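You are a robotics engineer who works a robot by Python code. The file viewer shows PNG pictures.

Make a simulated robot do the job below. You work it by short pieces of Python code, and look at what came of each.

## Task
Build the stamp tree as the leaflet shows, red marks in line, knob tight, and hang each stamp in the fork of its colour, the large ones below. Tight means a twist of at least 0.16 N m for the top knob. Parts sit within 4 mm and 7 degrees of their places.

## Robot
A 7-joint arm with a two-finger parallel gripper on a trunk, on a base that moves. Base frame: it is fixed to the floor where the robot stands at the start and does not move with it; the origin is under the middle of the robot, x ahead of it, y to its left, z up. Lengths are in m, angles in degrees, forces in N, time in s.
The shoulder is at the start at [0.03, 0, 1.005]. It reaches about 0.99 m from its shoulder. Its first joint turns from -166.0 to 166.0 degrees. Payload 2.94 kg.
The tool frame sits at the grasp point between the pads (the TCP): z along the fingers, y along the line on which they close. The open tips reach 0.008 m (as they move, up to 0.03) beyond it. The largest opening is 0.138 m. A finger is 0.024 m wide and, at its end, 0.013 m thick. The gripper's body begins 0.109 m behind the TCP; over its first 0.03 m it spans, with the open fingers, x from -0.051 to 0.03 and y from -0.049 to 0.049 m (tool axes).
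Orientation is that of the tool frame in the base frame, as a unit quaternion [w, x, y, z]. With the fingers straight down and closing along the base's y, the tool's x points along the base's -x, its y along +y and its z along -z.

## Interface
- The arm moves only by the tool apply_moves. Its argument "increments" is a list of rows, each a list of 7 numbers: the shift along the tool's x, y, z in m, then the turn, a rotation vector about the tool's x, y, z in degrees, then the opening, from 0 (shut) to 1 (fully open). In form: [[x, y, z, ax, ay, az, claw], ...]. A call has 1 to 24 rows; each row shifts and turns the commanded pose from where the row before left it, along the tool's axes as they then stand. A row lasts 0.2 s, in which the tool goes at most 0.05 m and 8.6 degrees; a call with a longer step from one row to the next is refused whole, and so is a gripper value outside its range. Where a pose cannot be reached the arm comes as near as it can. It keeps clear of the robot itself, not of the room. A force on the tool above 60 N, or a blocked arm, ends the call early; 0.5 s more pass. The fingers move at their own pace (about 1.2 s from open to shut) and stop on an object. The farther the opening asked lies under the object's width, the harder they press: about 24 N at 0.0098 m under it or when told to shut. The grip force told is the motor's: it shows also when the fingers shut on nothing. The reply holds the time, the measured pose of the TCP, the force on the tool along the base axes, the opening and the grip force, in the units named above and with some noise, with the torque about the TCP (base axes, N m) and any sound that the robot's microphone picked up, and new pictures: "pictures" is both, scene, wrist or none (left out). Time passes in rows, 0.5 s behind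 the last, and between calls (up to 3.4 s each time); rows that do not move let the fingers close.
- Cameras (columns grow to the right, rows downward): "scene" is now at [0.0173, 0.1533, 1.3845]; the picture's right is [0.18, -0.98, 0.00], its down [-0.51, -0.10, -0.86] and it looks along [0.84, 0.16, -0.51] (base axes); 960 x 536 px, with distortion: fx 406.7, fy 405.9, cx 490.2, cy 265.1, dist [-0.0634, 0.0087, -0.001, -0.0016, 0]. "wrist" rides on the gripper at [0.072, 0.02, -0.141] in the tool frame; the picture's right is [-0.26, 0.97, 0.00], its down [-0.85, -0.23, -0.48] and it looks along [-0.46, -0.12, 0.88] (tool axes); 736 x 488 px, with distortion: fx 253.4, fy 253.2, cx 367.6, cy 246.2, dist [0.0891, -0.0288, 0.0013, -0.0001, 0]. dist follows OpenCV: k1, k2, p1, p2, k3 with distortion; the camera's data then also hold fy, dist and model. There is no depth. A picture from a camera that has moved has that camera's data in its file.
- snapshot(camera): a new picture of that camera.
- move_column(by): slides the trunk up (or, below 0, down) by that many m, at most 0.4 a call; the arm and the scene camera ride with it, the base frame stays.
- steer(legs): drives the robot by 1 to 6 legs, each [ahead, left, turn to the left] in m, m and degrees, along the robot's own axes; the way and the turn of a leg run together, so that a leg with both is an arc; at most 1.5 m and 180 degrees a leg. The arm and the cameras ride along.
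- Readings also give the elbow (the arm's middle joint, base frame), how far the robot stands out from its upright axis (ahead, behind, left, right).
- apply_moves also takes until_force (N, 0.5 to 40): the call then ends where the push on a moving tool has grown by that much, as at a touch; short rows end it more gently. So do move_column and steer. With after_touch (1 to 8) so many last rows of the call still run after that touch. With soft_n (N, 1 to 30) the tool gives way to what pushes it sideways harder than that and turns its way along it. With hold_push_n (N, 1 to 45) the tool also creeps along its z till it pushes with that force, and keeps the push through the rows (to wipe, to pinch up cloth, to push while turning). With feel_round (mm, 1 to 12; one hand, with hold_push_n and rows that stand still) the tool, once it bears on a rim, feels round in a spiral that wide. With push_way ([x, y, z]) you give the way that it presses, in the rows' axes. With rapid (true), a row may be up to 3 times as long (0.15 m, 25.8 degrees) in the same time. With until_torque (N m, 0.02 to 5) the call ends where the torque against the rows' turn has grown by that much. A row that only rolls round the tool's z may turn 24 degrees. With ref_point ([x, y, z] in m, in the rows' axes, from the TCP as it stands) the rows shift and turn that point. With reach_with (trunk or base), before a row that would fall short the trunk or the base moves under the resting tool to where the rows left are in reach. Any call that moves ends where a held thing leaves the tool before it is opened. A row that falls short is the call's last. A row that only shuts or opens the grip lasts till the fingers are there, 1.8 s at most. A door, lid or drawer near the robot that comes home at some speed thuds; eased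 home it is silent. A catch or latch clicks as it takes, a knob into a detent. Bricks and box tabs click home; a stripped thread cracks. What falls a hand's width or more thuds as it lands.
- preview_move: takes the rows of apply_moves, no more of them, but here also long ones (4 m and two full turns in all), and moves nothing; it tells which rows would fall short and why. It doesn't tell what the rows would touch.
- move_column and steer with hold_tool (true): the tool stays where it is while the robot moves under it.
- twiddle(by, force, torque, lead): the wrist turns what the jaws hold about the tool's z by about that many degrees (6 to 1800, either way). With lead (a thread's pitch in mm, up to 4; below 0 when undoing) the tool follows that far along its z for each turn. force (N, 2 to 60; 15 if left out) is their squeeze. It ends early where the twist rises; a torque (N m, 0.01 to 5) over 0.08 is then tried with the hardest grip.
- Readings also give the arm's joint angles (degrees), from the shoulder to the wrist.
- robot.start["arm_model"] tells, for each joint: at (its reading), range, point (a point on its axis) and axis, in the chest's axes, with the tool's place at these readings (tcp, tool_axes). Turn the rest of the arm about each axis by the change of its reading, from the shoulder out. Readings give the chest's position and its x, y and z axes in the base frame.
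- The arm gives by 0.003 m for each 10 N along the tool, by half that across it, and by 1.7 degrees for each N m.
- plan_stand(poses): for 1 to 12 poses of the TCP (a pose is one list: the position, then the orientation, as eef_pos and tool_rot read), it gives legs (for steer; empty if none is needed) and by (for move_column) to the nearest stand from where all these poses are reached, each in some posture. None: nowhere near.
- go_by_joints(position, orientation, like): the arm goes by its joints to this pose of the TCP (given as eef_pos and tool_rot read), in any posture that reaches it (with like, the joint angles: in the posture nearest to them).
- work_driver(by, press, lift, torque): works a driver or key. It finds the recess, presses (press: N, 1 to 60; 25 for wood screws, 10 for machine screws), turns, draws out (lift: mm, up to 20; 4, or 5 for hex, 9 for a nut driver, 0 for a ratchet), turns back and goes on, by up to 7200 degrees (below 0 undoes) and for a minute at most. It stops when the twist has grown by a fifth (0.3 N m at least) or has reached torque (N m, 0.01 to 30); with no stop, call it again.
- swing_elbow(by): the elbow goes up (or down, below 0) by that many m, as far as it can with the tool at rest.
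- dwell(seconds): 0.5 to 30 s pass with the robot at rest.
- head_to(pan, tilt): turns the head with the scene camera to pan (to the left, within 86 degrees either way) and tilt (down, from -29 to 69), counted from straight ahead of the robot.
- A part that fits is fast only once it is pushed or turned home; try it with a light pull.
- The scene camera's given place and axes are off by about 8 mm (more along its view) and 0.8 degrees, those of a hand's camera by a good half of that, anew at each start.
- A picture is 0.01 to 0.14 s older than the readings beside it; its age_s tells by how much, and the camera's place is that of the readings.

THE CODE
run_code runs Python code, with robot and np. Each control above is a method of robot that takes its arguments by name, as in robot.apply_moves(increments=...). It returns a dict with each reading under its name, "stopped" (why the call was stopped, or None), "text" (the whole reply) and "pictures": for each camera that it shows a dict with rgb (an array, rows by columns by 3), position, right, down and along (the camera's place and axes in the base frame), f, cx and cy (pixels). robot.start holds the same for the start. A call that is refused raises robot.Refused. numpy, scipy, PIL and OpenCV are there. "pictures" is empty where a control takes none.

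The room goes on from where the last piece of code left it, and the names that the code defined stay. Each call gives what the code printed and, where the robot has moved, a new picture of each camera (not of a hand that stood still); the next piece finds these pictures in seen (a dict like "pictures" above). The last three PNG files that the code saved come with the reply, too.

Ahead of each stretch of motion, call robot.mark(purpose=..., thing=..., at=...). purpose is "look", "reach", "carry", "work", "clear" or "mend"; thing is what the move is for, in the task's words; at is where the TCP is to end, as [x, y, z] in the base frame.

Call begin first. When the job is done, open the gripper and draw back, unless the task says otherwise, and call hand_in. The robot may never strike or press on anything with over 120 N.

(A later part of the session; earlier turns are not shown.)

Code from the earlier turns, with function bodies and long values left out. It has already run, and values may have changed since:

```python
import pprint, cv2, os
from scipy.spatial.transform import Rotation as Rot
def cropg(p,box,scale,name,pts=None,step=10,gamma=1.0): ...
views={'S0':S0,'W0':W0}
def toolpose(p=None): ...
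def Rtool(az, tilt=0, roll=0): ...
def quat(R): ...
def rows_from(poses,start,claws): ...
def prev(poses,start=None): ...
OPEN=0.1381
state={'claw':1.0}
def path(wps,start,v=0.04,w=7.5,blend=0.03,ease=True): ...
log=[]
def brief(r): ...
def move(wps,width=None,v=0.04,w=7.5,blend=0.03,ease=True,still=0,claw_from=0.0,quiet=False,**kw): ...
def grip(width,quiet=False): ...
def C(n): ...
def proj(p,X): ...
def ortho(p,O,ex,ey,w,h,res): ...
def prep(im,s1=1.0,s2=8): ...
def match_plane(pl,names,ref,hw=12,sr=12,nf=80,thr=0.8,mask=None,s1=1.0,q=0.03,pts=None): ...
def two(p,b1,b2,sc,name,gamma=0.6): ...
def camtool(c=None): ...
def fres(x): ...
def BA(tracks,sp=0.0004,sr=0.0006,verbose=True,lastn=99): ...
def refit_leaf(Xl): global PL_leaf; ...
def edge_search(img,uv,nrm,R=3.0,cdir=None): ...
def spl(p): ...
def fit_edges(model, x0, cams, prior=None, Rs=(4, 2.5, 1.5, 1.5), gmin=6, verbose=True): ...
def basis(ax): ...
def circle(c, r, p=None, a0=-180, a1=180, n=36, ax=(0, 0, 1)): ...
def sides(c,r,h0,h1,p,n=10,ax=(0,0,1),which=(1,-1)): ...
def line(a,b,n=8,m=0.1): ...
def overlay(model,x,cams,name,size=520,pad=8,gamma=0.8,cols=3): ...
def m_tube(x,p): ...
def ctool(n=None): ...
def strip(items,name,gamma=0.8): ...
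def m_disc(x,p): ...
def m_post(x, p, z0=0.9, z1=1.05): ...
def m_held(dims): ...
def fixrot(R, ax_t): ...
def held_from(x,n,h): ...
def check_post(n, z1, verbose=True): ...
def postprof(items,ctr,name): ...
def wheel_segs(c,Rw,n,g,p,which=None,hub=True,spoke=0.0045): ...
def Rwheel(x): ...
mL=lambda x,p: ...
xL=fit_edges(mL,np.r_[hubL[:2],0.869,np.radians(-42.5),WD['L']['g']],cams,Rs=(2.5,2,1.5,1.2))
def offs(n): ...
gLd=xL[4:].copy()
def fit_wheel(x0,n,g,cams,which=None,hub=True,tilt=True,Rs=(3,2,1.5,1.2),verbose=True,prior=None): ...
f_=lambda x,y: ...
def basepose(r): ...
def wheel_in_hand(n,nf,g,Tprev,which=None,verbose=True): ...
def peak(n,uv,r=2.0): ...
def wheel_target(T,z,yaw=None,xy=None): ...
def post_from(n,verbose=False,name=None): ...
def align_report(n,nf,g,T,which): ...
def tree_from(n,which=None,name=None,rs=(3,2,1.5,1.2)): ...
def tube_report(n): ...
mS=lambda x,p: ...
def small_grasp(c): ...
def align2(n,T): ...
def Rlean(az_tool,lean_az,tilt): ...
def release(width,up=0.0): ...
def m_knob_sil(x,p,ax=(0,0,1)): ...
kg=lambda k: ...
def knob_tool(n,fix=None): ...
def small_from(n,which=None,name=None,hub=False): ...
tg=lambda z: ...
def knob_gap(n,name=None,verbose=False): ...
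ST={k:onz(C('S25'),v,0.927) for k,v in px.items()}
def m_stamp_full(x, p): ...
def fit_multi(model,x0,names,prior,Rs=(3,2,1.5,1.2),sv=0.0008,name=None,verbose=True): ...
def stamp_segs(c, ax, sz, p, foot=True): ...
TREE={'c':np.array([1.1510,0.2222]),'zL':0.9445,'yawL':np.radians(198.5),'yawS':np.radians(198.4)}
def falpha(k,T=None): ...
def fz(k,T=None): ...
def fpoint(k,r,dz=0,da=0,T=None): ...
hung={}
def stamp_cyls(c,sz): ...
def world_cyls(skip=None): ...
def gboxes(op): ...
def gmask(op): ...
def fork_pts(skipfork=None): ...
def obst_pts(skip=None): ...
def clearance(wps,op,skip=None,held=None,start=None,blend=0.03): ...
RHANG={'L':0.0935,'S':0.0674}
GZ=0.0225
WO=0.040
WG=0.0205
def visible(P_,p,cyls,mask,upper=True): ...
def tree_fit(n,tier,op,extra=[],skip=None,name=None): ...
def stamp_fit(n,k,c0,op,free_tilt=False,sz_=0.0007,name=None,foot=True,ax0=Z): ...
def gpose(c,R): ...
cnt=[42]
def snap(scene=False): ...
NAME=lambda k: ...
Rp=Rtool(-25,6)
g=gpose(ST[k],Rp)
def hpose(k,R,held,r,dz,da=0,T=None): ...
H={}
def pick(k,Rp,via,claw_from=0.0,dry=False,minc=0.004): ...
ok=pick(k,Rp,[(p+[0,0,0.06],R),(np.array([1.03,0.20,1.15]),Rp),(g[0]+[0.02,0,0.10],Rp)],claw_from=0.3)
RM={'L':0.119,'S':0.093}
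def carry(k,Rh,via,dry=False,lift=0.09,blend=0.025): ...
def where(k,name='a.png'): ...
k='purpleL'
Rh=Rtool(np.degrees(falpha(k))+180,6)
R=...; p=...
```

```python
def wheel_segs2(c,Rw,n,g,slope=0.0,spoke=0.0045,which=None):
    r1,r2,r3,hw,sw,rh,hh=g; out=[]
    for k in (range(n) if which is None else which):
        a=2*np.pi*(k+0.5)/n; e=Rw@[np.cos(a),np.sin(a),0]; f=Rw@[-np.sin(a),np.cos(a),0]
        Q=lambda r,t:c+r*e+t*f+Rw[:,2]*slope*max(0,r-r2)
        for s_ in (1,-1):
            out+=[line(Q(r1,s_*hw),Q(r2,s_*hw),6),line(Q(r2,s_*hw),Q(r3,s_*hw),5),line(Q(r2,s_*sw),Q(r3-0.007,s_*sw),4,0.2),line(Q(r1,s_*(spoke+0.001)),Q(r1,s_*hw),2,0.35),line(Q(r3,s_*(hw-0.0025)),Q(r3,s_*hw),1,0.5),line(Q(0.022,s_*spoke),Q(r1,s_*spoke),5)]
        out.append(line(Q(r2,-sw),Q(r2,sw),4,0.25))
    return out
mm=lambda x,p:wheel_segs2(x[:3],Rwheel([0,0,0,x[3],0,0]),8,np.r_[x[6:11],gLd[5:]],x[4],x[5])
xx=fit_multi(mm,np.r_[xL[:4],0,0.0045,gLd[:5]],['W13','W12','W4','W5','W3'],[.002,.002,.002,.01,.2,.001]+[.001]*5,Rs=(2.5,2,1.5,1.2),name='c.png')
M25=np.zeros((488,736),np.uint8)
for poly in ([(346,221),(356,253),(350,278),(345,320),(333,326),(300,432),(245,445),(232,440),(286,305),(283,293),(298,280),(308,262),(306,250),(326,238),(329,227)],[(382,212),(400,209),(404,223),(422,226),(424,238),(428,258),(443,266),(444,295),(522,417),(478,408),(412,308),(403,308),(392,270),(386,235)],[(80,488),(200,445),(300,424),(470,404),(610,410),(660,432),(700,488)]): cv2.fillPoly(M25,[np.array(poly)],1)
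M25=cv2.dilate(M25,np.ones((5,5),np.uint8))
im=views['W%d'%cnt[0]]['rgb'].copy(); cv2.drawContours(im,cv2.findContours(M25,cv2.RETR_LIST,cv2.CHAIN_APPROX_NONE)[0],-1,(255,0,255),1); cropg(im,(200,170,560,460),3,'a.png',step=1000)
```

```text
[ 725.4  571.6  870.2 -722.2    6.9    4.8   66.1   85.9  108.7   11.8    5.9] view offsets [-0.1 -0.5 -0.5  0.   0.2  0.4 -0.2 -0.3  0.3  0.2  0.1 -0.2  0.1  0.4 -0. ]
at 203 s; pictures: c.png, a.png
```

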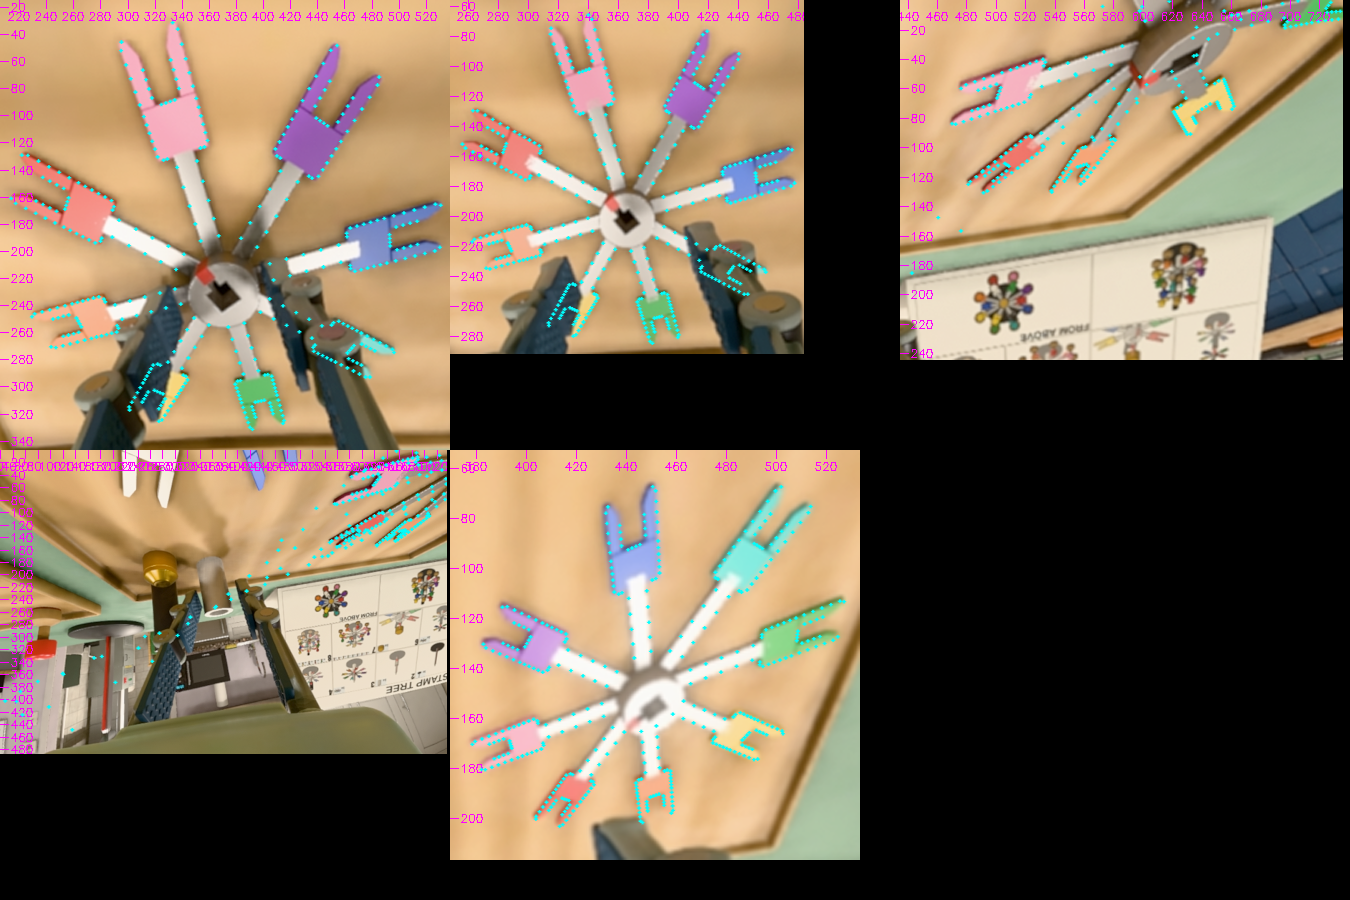

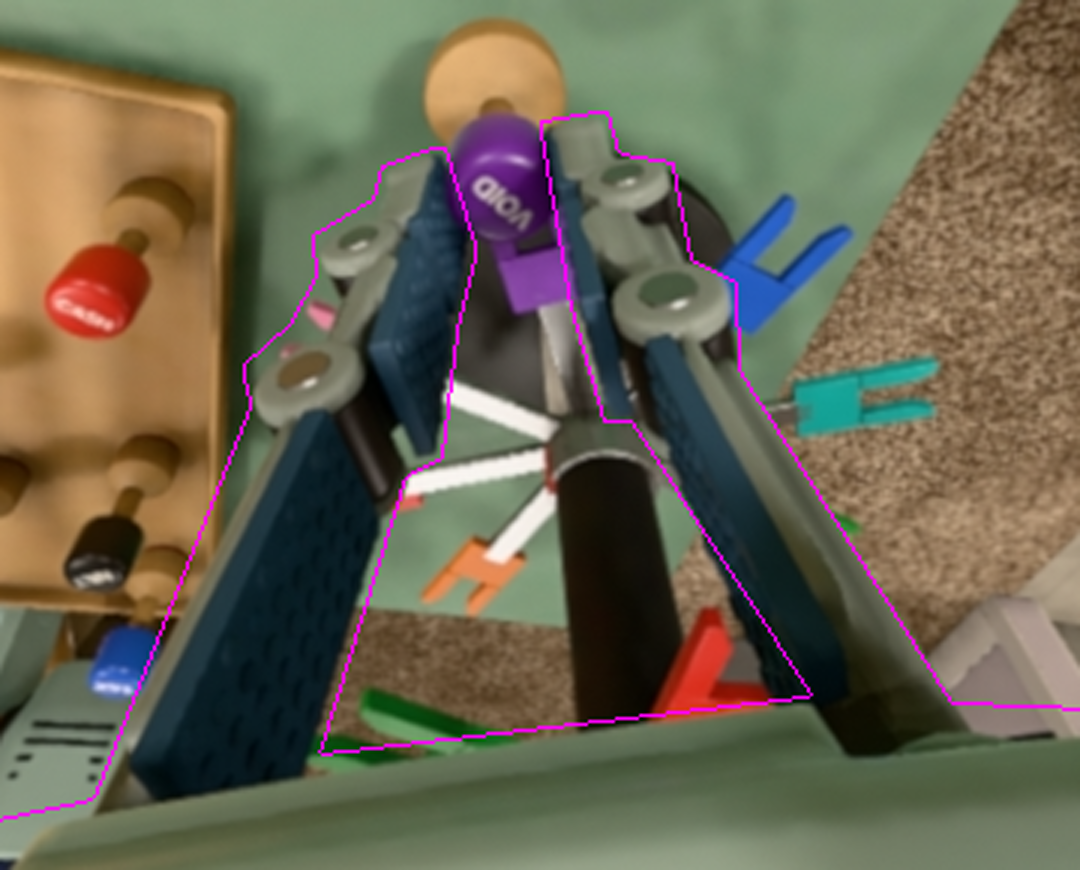

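```python
g2={'L':np.array([0.0661,0.0859,0.1086,0.0118,0.0059,0.018,0.0156])}; g2['S']=g2['L']-np.r_[[0.026]*3,[0]*4]
_gm=gmask
def gmask(op): return M25 if op<0.03 else _gm(op)
def tree_fit(n,tier,op,extra=[],skip=None,name=None):
    p=C(n); g=g2[tier]; nf=8 if tier=='L' else 6; z=fz('red'+tier); yaw=TREE['yaw'+tier]
    sg=wheel_segs2(np.zeros(3),np.eye(3),nf,g,0,0.0048); L=np.concatenate([s_[0] for s_ in sg]); LT=np.concatenate([s_[1] for s_ in sg])
    x0=np.r_[TREE['c'],z,yaw]; R0=Rot.from_euler('z',yaw).as_matrix(); v=visible(x0[:3]+L@R0.T,p,world_cyls(skip)+extra,gmask(op)); L=L[v];LT=LT[v]
    def m(x,p):
        Rz=Rot.from_euler('z',x[3]).as_matrix(); return [(x[:3]+L@Rz.T,LT@Rz.T)]
    x=fit_edges(m,x0,[p],prior=[.002,.002,.0003,.004],Rs=(3.5,2.5,1.5,1.2),verbose=False)
    if name: overlay(m,x,[p],name,size=700,pad=25)
    T=dict(TREE); T['c']=x[:2]; T['zL']=x[2]-(0 if tier=='L' else 0.105); T['yaw'+tier]=x[3]
    print('   tree seen: d mm',((x[:3]-x0[:3])*1e3).round(1),'dyaw %.2f'%np.degrees(x[3]-yaw),'pts',v.sum())
    return T
def slide(k,T,c,q,p,R):
    if abs(q[1])>0.006 or not 0.002<q[2]<0.012: print('not lined up'); return False
    P_=lambda r,dz:(p+fpoint(k,r,dz,T=T)-c,R); rh=RHANG[k[-1]]
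    r=move([P_(min(q[0]-0.002,rh+0.0235),0.006),P_(rh+0.002,0.005),P_(rh,0.0008)],v=0.005,blend=0.002,until_force=5,ease=False,quiet=True)
    print('   slide',r['stopped'],r['ft_force'],r['ft_torque'])
    return not r['stopped']
T,c,q,p,R=where(k)
if slide(k,T,c,q,p,R): T,c,q,p,R=where(k)
```

```text
tree seen: d mm [0.6 0.3 0.6] dyaw -0.05 pts 171
   stamp r,t,dz mm: seen [121.4   1.3   6.1] by grip [121.4   1.4   6.4] tilt [1.5 1.1]
   slide None [0.0, 0.6, -0.8] [0.04, -0.02, 0.01]
   tree seen: d mm [0.2 2.1 0. ] dyaw -0.03 pts 177
   stamp r,t,dz mm: seen [93.1  0.   0.8] by grip [92.9  0.2  0.8] tilt [1.4 1.4]
at 205 s; pictures: scene, wrist, a.png, b.png
```

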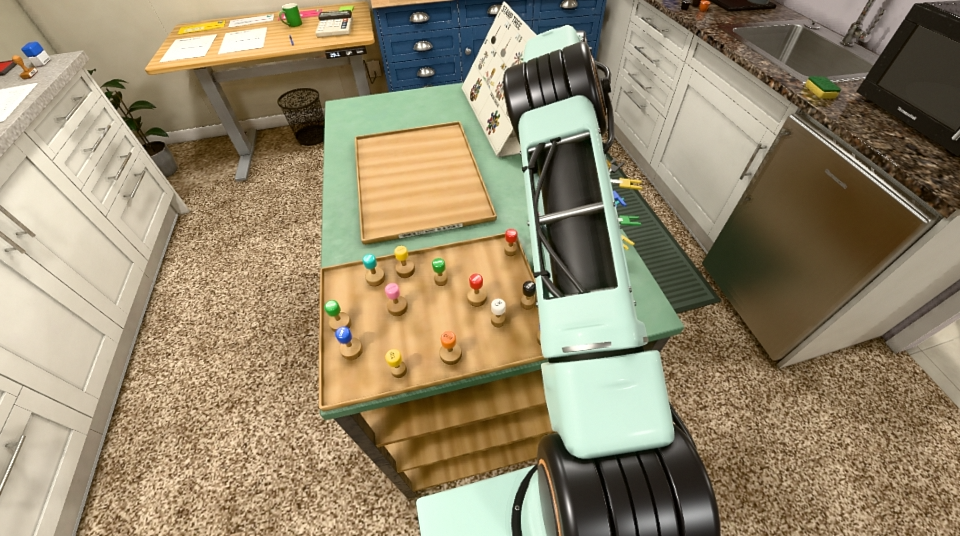

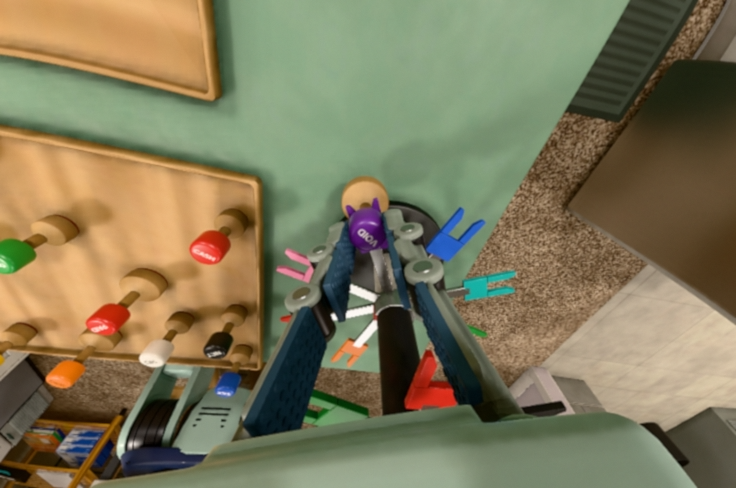

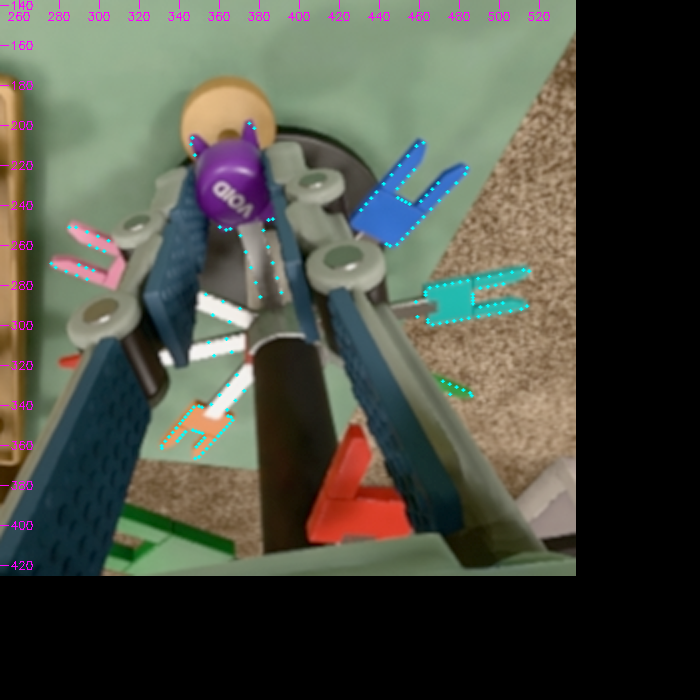

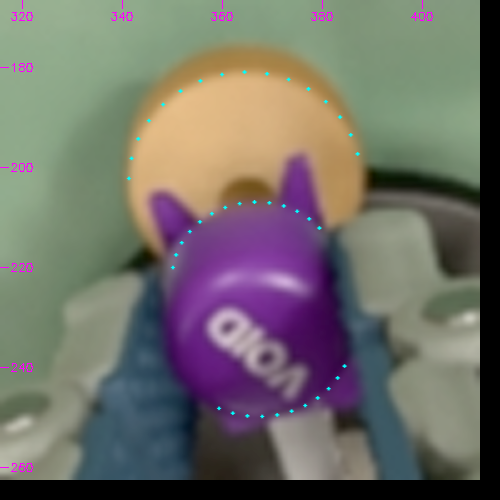

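```python
def letgo(k,T,c,q,p,R):
    rh=RHANG[k[-1]]
    if abs(q[0]-rh)>0.0017 or q[2]>0.0022 or abs(q[1])>0.002:
        print('   off its seat: trimming'); d=fpoint(k,rh,0.0006,T=T)-c
        if np.linalg.norm(d)>0.006: return False
        r=move([(p+d,R)],v=0.004,until_force=5,ease=False,quiet=True); T,c,q,p,R=where(k)
        if abs(q[0]-rh)>0.002 or q[2]>0.003: return False
    robot.mark(purpose='clear',thing=NAME(k),at=[float(v) for v in p+fpoint(k,0.04,0.03)-fpoint(k,0,0)])
    r=grip(WO,quiet=True); n=snap(); hung[k]=fpoint(k,rh)
    T=tree_fit(n,k[-1],0.04,[],None,None); x=stamp_fit(n,k,np.r_[c[:2],fz(k,T)],WO,True,0.0003,'c.png')
    a=falpha(k,T); e=np.array([np.cos(a),np.sin(a),0]); f=np.array([-e[1],e[0],0]); d=x[:3]-fpoint(k,0,T=T); q=np.array([d@e,d@f,d[2]])
    print('   let go',r['opening'],'| hangs at r,t,dz',(q*1e3).round(1),'tilt',np.degrees(x[3:]).round(1),[l for l in r['text'].split('\n') if 'sound' in l or 'hear' in l])
    final[k]=q
    return abs(q[0]-rh)<0.003 and abs(r['opening']-WO)<0.004
final={}
def back(k,out=0.045,up=0.035):
    p,R=toolpose(); a=falpha(k); return (p+[out*np.cos(a),out*np.sin(a),up],R)
def above(k,Rp,h=0.075): return (gpose(ST[k],Rp)[0]+[0,0,h],Rp)
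def RH_(k,tilt=6,off=0): return Rtool(np.degrees(falpha(k))+180+off,tilt)
def hang(k,Rh,via,**kw):
    if not carry(k,Rh,via,**kw): return False
    w=where(k)
    if not slide(k,*w): return False
    return letgo(k,*where(k))
ok=letgo(k,T,c,q,p,R)
if ok:
    k2='pinkL'; Rp=RH_(k2)
    ok=pick(k2,Rp,[back(k),(np.array([0.93,0.24,1.03]),Rtool(-25,6)),above(k2,Rp)])
print(ok)
```

```text
tree seen: d mm [0.2 2.2 0.3] dyaw -0.00 pts 121
   let go 0.0397 | hangs at r,t,dz [94.6 -0.4  0.1] tilt [-0.   0.1] []
pinkL reach: clear (np.float64(0.0053), 0.0, array([1.081, 0.283, 0.964]), array([-0.008, -0.015,  0.024])) every row is in reach
   stamp seen d mm [0.7 1.3 0.4] hand err [ 2.1 -0.5  0.6]
   grip None 0.0257 9.0 [0.0, 0.3, 0.5] [-34.7, 40.2, -15.3, 99.9, 7.2, 45.2, 125.3]
   in hand mm [ 1.5 -0.2 35.5] tilt deg [-0.5 -1. ]
True
at 211 s; pictures: scene, wrist, c.png, a.png, b.png
```

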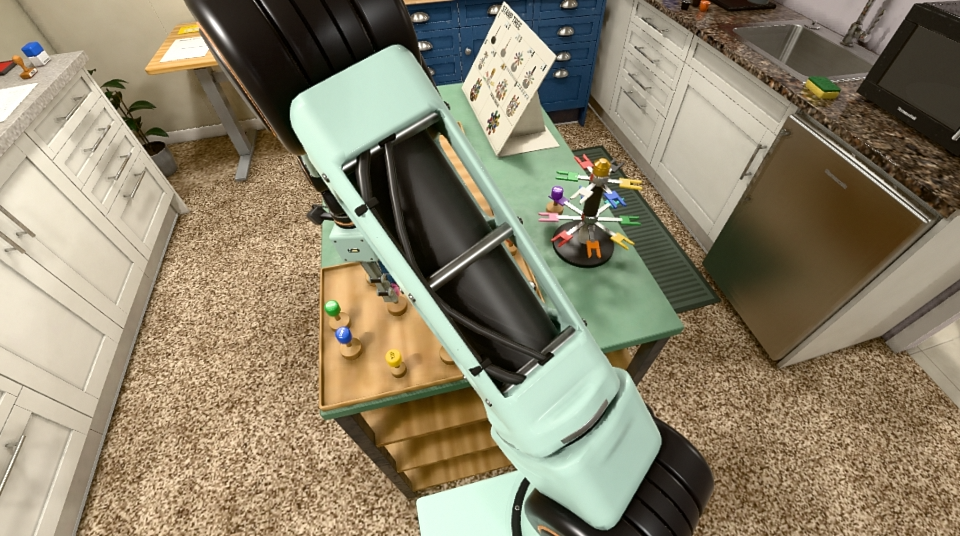

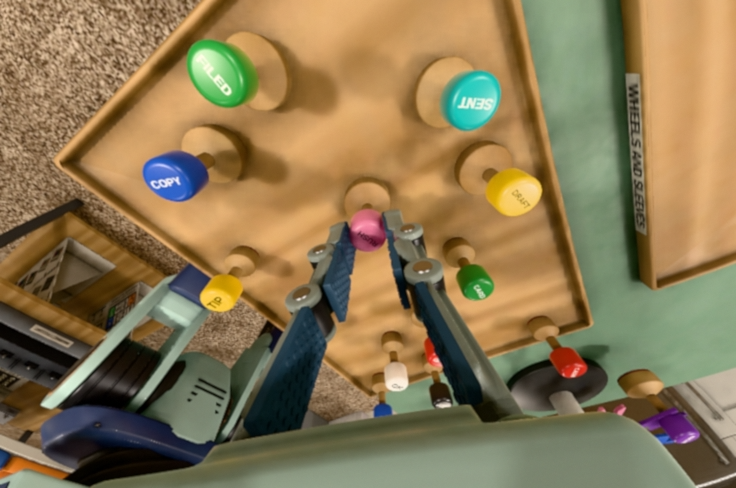

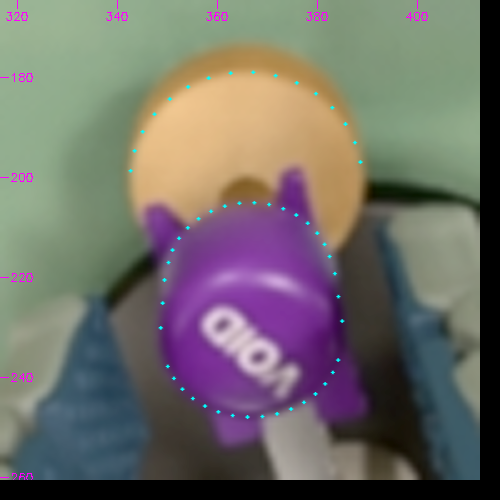

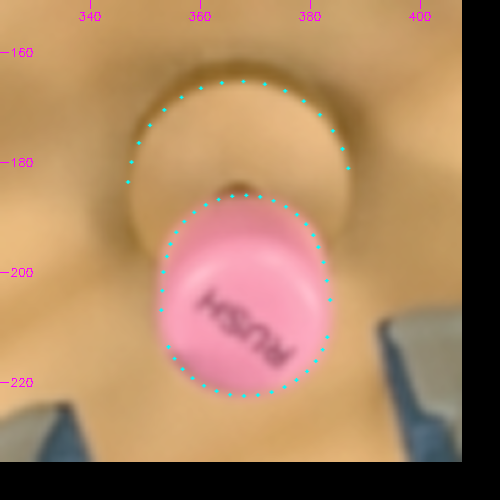

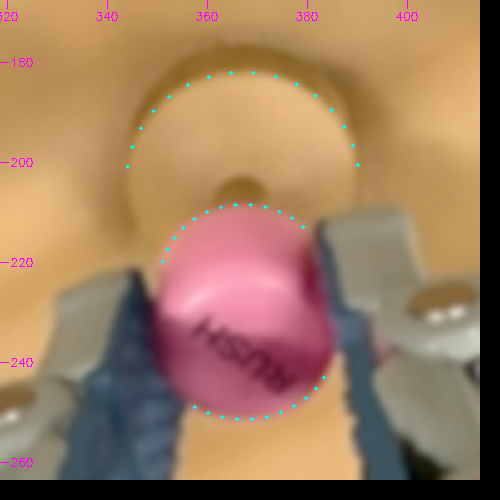

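```python
k='pinkL'; ok=hang(k,RH_(k),[(0.155,0.060,-6),(0.140,0.008,-6)])
if ok:
    k2='redL'; Rp=RH_(k2)
    ok=pick(k2,Rp,[back(k),above(k2,Rp)])
print(ok)
```

```text
pinkL carry: clear hand (np.float64(0.0156), 0.98, array([1.042, 0.218, 0.942]), array([-0.008, -0.012,  0.046])) stamp (np.float64(0.0096), 0.98, array([1.042, 0.218, 0.942])) every row is in reach
    None [0.6, 0.1, 0.0] 0.0257 [-0.3, 47.1, -19.1, 80.3, 9.5, 55.0, 89.5] hand err [ 2.7  0.7 -2.6]
   tree seen: d mm [-1.1  2.   0.5] dyaw -0.11 pts 138
   stamp r,t,dz mm: seen [115.2   1.2   4.3] by grip [115.    1.2   3.9] tilt [-0.4 -0.8]
   slide None [-0.1, -0.4, -0.2] [-0.02, -0.01, -0.01]
   tree seen: d mm [-0.8 -0.6 -0. ] dyaw -0.08 pts 154
   stamp r,t,dz mm: seen [95.8  0.2  1.7] by grip [95.7  0.3  1.4] tilt [-0.1 -1.2]
   off its seat: trimming
   tree seen: d mm [-1.5  0.5  0. ] dyaw -0.20 pts 151
   stamp r,t,dz mm: seen [93.2 -0.6  1.9] by grip [93.2 -0.6  1.7] tilt [ 0.  -1.3]
   tree seen: d mm [-1.7  0.5  0.2] dyaw -0.25 pts 110
   let go 0.0395 | hangs at r,t,dz [93.3 -0.4  0.2] tilt [-0.5 -0.1] []
redL reach: clear (np.float64(0.0062), 0.0, array([1.056, 0.216, 0.964]), array([-0.006, -0.014,  0.023])) every row is in reach
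   stamp seen d mm [-1.2  1.4  0. ] hand err [ 0.2 -2.7 -0.5]
   grip None 0.0253 9.7 [0.0, 0.2, 0.7] [-12.2, 31.0, -8.8, 116.9, -1.8, 30.2, 69.6]
   in hand mm [ 2.8 -0.2 35.6] tilt deg [ 0.3 -0.4]
True
at 221 s; pictures: scene, wrist, c.png, a.png, b.png
```

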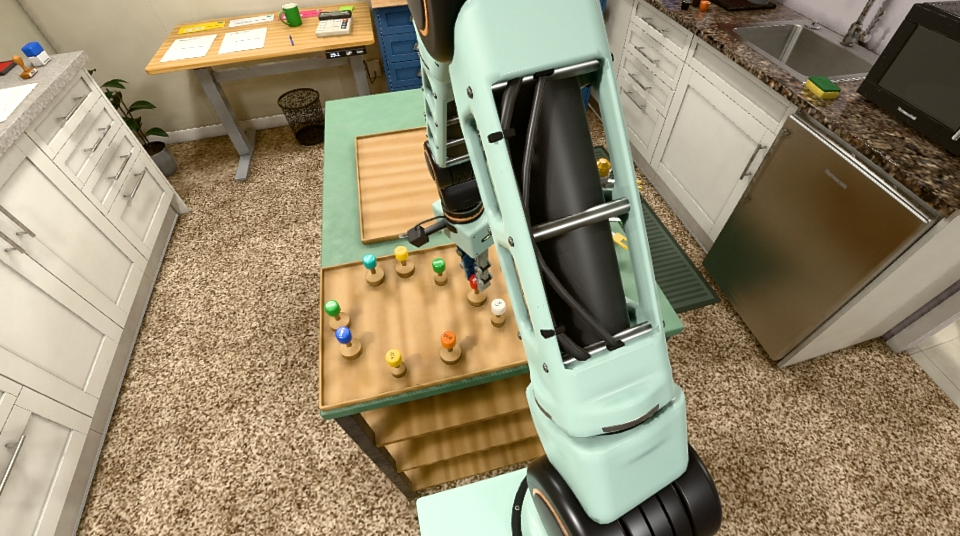

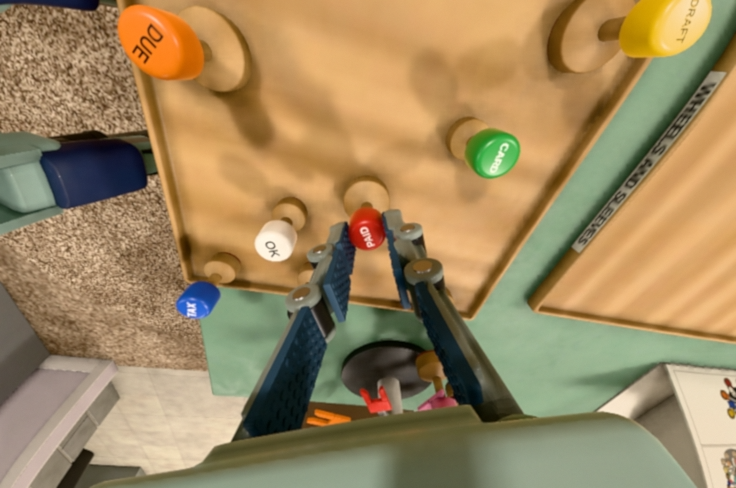

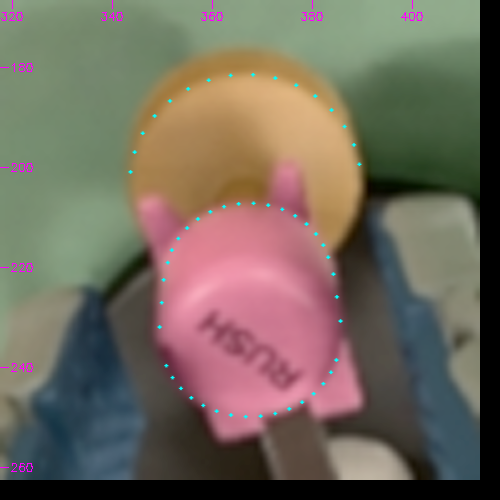

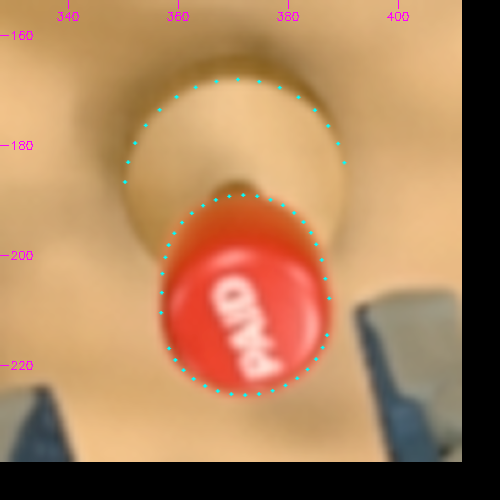

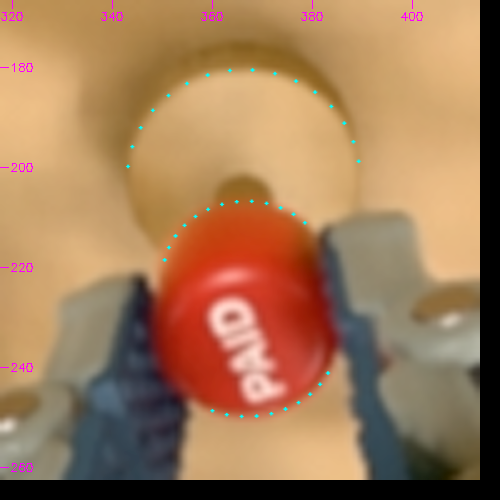

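```python
k='redL'; ok=hang(k,RH_(k),[(0.160,0.060,0),(0.143,0.008,0)])
if ok:
    k2='orangeL'; Rp=RH_(k2)
    ok=pick(k2,Rp,[back(k),above(k2,Rp)])
print(ok)
```

```text
redL carry: clear hand (np.float64(0.0157), 0.97, array([1.077, 0.142, 0.942]), array([-0.007, -0.012,  0.046])) stamp (np.float64(0.0096), 0.97, array([1.077, 0.142, 0.942])) every row is in reach
    None [0.5, 0.1, 1.1] 0.0253 [6.6, 32.0, -11.2, 106.0, 2.1, 38.4, 45.6] hand err [ 0.3 -0.3  2.4]
   tree seen: d mm [-1.  -0.4  0.3] dyaw -0.08 pts 115
   stamp r,t,dz mm: seen [117.7   1.1   9. ] by grip [117.8   1.1   9.1] tilt [ 0.1 -0.6]
   slide None [-0.1, -0.6, 0.1] [-0.04, 0.01, 0.02]
   tree seen: d mm [-1.9  0.5  0.4] dyaw -0.18 pts 123
   stamp r,t,dz mm: seen [94.9 -0.4 -0. ] by grip [94.9 -0.4 -0. ] tilt [-0.3 -0.7]
   tree seen: d mm [-1.6  0.7  0.3] dyaw -0.19 pts 92
   let go 0.0394 | hangs at r,t,dz [95.7 -0.4  0.1] tilt [-0.5 -0.3] []
orangeL reach: clear (np.float64(0.0053), 0.0, array([1.091, 0.154, 0.964]), array([-0.011, -0.015,  0.022])) every row is in reach
   stamp seen d mm [1.  0.1 1. ] hand err [ 3.1  0.8 -2.2]
   grip None 0.0252 8.9 [-0.5, -0.6, -0.4] [-18.2, 19.7, -0.2, 138.2, -11.3, 17.8, 46.5]
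   in hand mm [ 0.9 -0.3 37.5] tilt deg [0.2 0.3]
True
at 230 s; pictures: scene, wrist, c.png, a.png, b.png
```

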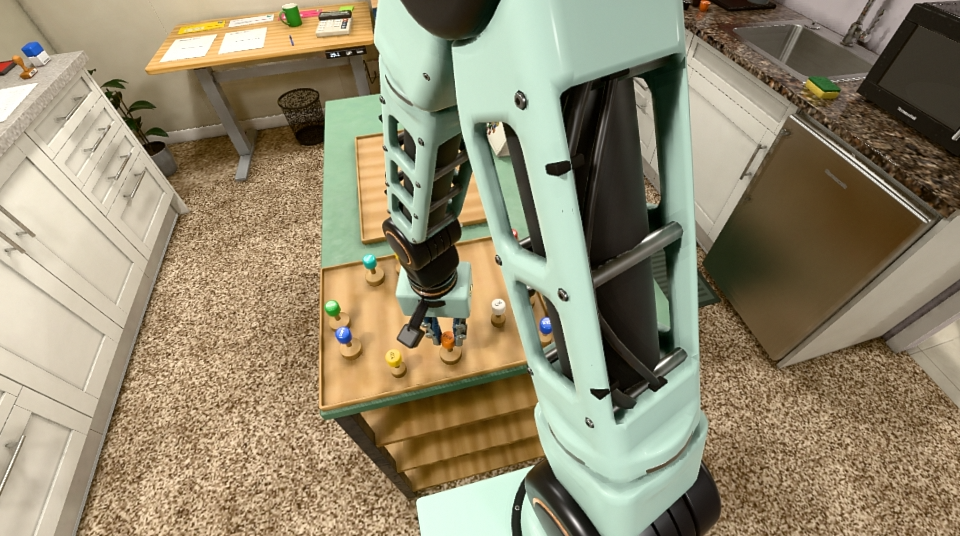

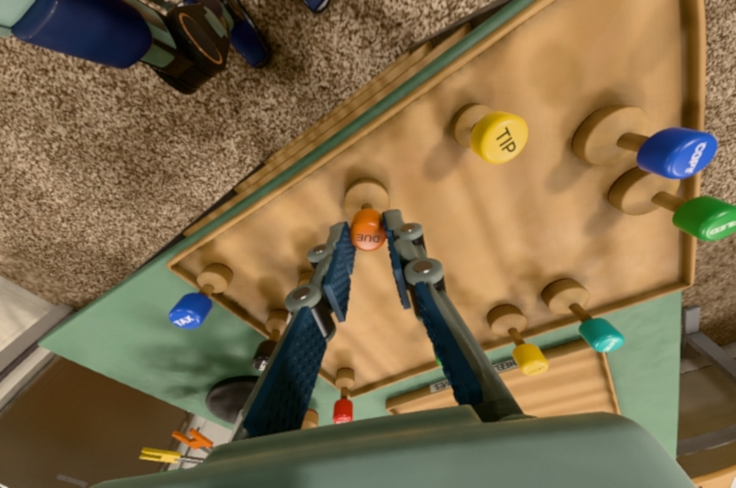

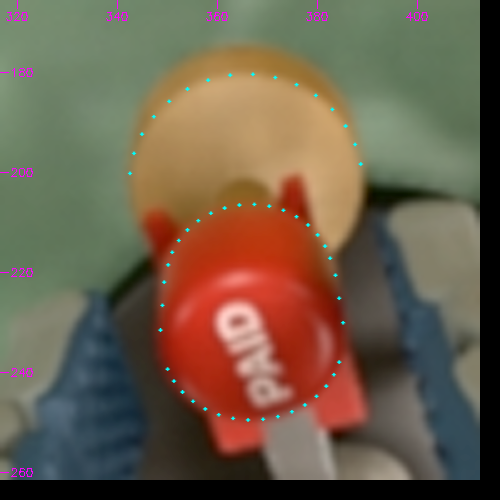

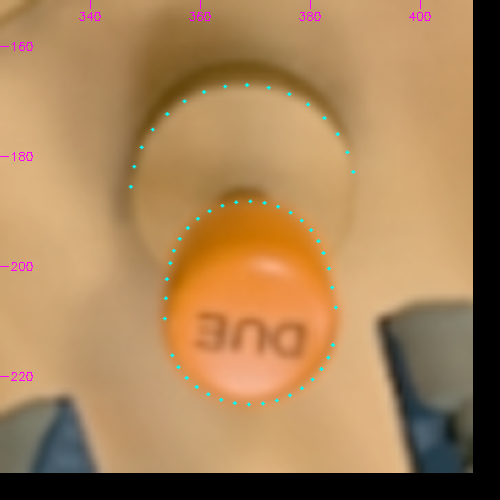

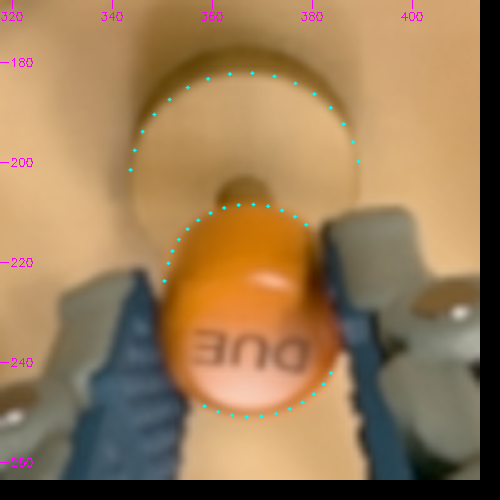

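```python
RHANG={'L':0.0929,'S':0.0668}; TREE['c']=np.array([1.1503,0.2228]); TREE['yawL']=np.radians(198.4); TREE['zL']=0.9447
k='orangeL'; ok=hang(k,RH_(k),[(0.175,0.060,-6),(0.143,0.008,0)])
if ok:
    k2='yellowL'; Rp=RH_(k2)
    ok=pick(k2,Rp,[back(k),(np.array([0.95,0.06,1.035]),Rtool(105,6)),above(k2,Rp)])
print(ok)
```

```text
orangeL carry: clear hand (np.float64(0.0175), 0.98, array([1.154, 0.114, 0.943]), array([-0.009, -0.012,  0.048])) stamp (np.float64(0.0096), 0.98, array([1.154, 0.114, 0.943])) every row is in reach
    None [0.2, 0.0, -0.1] 0.0252 [20.4, 27.2, -10.3, 114.5, 10.6, 33.1, -19.6] hand err [ 2.  -3.6  0.1]
   tree seen: d mm [ 0.  -1.7 -0.1] dyaw -0.12 pts 119
   stamp r,t,dz mm: seen [120.8   2.3   7.7] by grip [120.6   2.4   7.3] tilt [ 0.  -0.6]
   slide None [-0.3, -0.9, -0.7] [-0.03, 0.01, 0.03]
   tree seen: d mm [-0.3 -0.9  0.2] dyaw -1.81 pts 120
   stamp r,t,dz mm: seen [91.4 -0.8  1. ] by grip [91.2 -1.   0.7] tilt [ 0.7 -1. ]
   tree seen: d mm [-0.4 -1.   0.2] dyaw -1.76 pts 98
   let go 0.0399 | hangs at r,t,dz [91.5 -0.9  0.2] tilt [-0.  -0.7] []
yellowL reach: clear (np.float64(0.003), 0.0, array([1.156, 0.13 , 0.964]), array([-0.007, -0.017,  0.024])) every row is in reach
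False
at 236 s; pictures: scene, wrist, a.png, b.png, c.png
```

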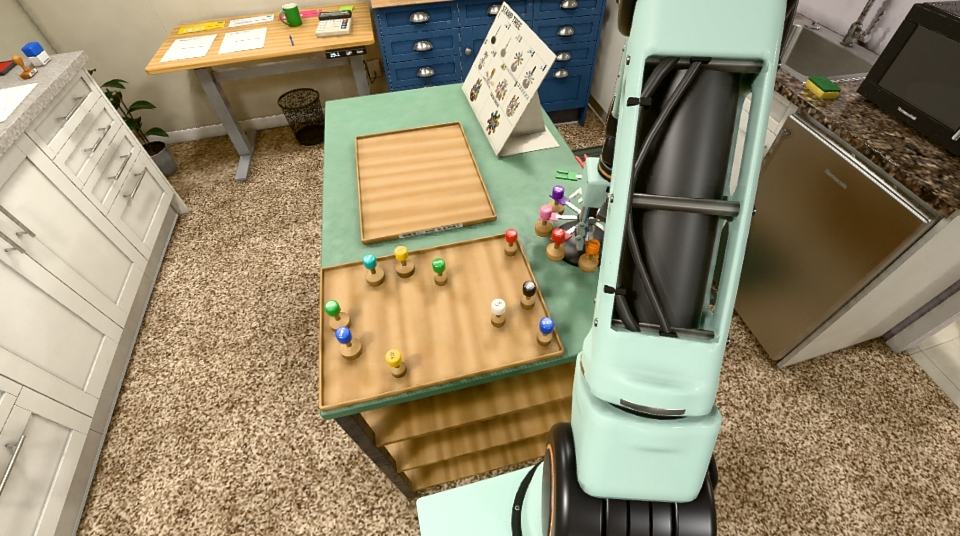

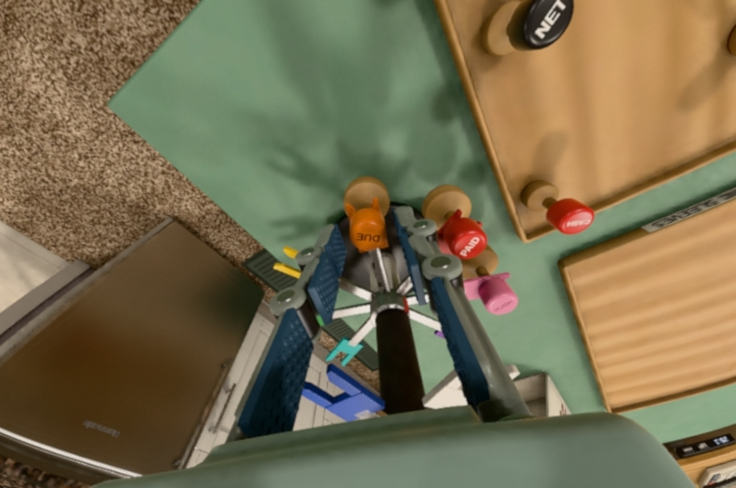

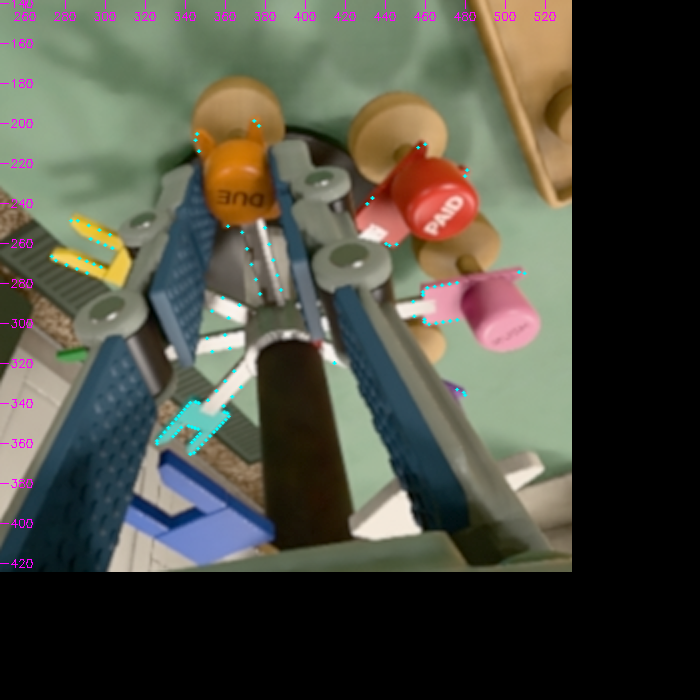

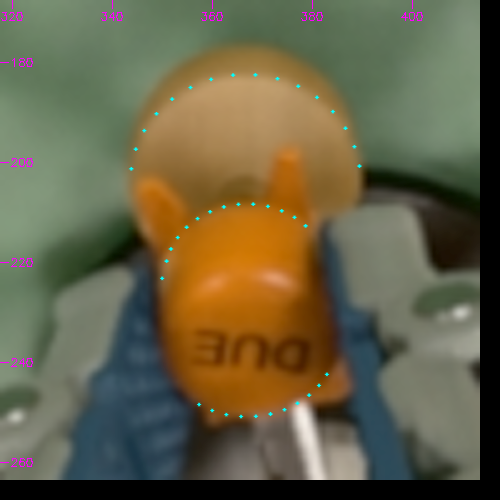

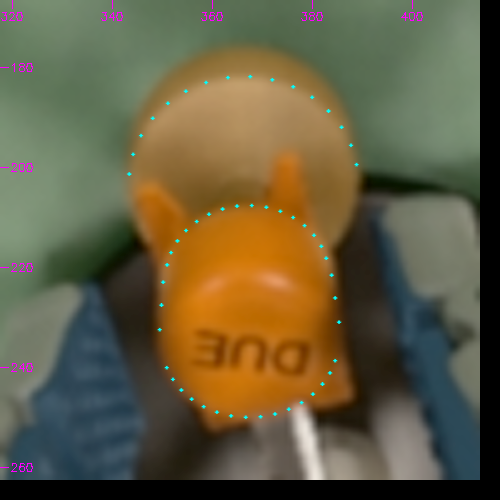

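```python
n='W%d'%cnt[0]
for nn in ['W%d'%(cnt[0]-2),n]:
    c_=C(nn); T=tree_fit(nn,'L',0.025 if nn!=n else 0.04)
    mS_=lambda x,p:wheel_segs2(np.r_[T['c'],T['zL']+0.105]+x[1:4],Rwheel([0,0,0,x[0],0,0]),6,g2['S'],0,0.0048,[0,1])
    P0=np.concatenate([s_[0] for s_ in mS_(np.r_[TREE['yawS'],0,0,0],c_)]); v=visible(P0,c_,[],gmask(0.025 if nn!=n else 0.04),False)
    m2=lambda x,p:[(np.concatenate([s_[0] for s_ in mS_(x,p)])[v],np.concatenate([s_[1] for s_ in mS_(x,p)])[v])]
    x=fit_edges(m2,np.r_[TREE['yawS'],0,0,0],[c_],prior=[.05,.0003,.0003,.0003],Rs=(7,5,3,2)); print(nn,'small wheel yaw',np.degrees(x[0]),'large',np.degrees(T['yawL']))
    overlay(m2,x,[c_],'a.png' if nn!=n else 'b.png',size=600,pad=20)
# the post's own direction, from the closest look at it
c_=C('W21')
def m_sq(x,p):
    c=np.array([x[0],x[1],0]);a=np.array([np.cos(x[2]),np.sin(x[2]),0]);b=np.array([-a[1],a[0],0]);h=x[3]
    L=lambda q:line(q+[0,0,0.99],q+[0,0,1.05],16,0.0)
    return [L(c-h*a-h*b),L(c+h*a-h*b),L(c+x[4]*a-x[5]*b),L(c+x[4]*a+x[5]*b),L(c+h*a-x[5]*b)]
cropg(views['W21'],(330,290,400,400),9,'c.png')
```

```text
tree seen: d mm [-0.1 -1.8 -0.1] dyaw -0.17 pts 107
fit [ 3.458  -0.0002  0.0001  0.    ] 
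  sd [0.0031 0.0002 0.0002 0.0001] 
  med ['0.12/30']
W62 small wheel yaw 198.1269928542646 large 198.23447427358659
   tree seen: d mm [-0.4 -1.   0.2] dyaw -1.76 pts 98
fit [ 3.431  -0.      0.0005 -0.0002] 
  sd [0.0029 0.0002 0.0002 0.0001] 
  med ['0.19/40']
W64 small wheel yaw 196.58312316380895 large 196.64295622810758
at 236 s; pictures: a.png, b.png, c.png
```

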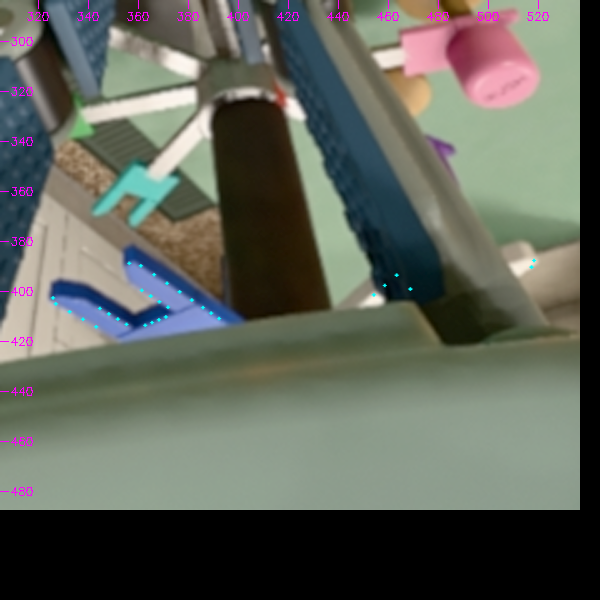

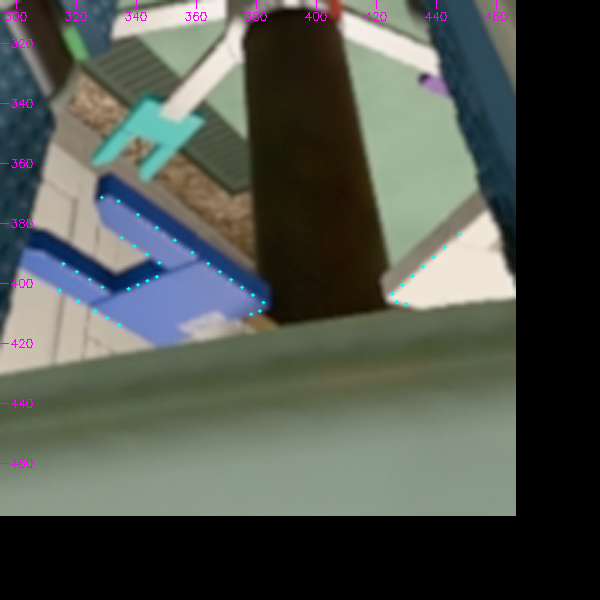

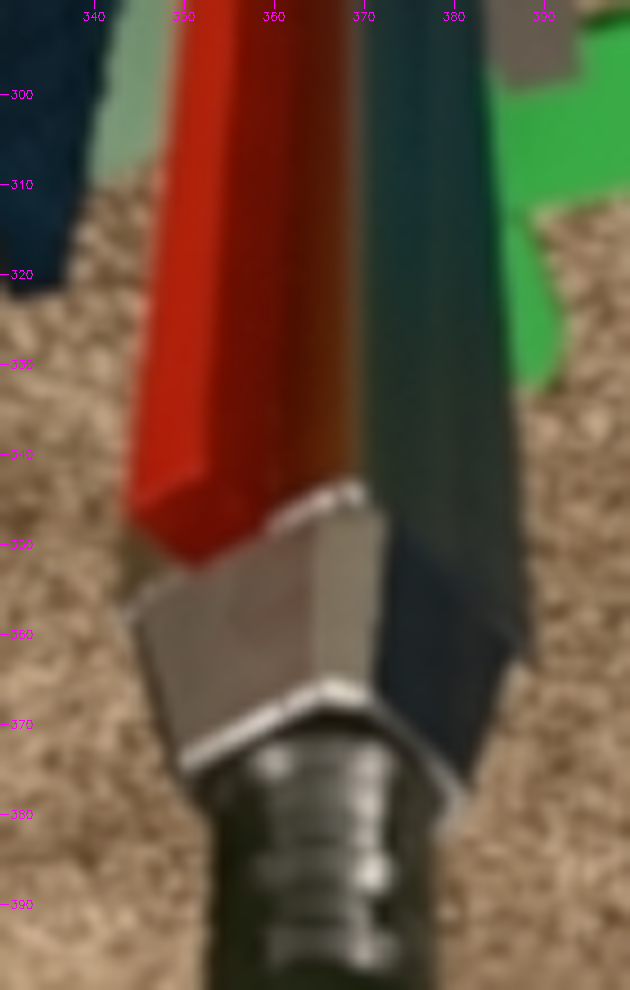

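```python
for r_,p_,R_ in log[-14:]:
    d=[(np.linalg.norm(toolpose(v)[0]-p_),n_) for n_,v in views.items() if n_[0]=='W']; d.sort()
    print(r_['t'],np.round((np.array(r_['eef_pos'])-p_)*1e3,1),'chest',r_['chest position'],'nearest view',d[0][1],np.round((toolpose(views[d[0][1]])[0]-p_)*1e3,2))
for n_ in ['W61','W62','W63','W64']: print(n_,toolpose(views[n_])[0],views[n_]['age_s'])
print(toolpose()[0])
```

```text
105.6 [-1.2  2.2  0. ] chest [1.0352, -0.3826, 1.2056] nearest view W39 [0. 0. 0.]
198.8 [-1.  -1.7  1.6] chest [1.0349, -0.3832, 1.2074] nearest view W43 [0. 0. 0.]
203.4 [-0.6 -0.6 -1.1] chest [1.0356, -0.3813, 1.2062] nearest view W45 [0. 0. 0.]
205.2 [-0.7 -2.7  0.7] chest [1.0356, -0.3816, 1.2062] nearest view W47 [0. 0. 0.]
208.9 [-1.3 -1.4 -0.1] chest [1.0357, -0.3815, 1.2064] nearest view W49 [0. 0. 0.]
214.1 [-0.3 -2.5 -0.1] chest [1.0356, -0.3814, 1.2064] nearest view W51 [0. 0. 0.]
215.5 [0.7 0.1 0.2] chest [1.0356, -0.3815, 1.2064] nearest view W52 [0. 0. 0.]
216.2 [ 2.2 -2.3 -0.6] chest [1.0356, -0.3815, 1.2064] nearest view W53 [0. 0. 0.]
219.3 [0.3 0.3 0.6] chest [1.0357, -0.3817, 1.2064] nearest view W55 [0. 0. 0.]
223.4 [ 1.7  0.7 -0. ] chest [1.0355, -0.3816, 1.2064] nearest view W57 [0. 0. 0.]
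225.1 [ 0.1  0.3 -0.2] chest [1.0356, -0.3817, 1.2064] nearest view W58 [0. 0. 0.]
228.1 [-0.3  1.7  0.3] chest [1.0357, -0.3818, 1.2064] nearest view W60 [0. 0. 0.]
233.0 [ 0.4  1.8 -0.1] chest [1.0355, -0.3815, 1.2064] nearest view W62 [ 0.  0. -0.]
234.8 [0.2 1.3 0.1] chest [1.0356, -0.3815, 1.2064] nearest view W63 [ 0. -0.  0.]
W61 [ 0.8626 -0.0598  0.9516] 0.037
W62 [1.1433 0.0975 0.9892] 0.034
W63 [1.1391 0.1281 0.983 ] 0.032
W64 [1.1391 0.128  0.983 ] 0.031
[1.1391 0.128  0.983 ]
at 236 s; pictures: none, as the robot has not moved
```

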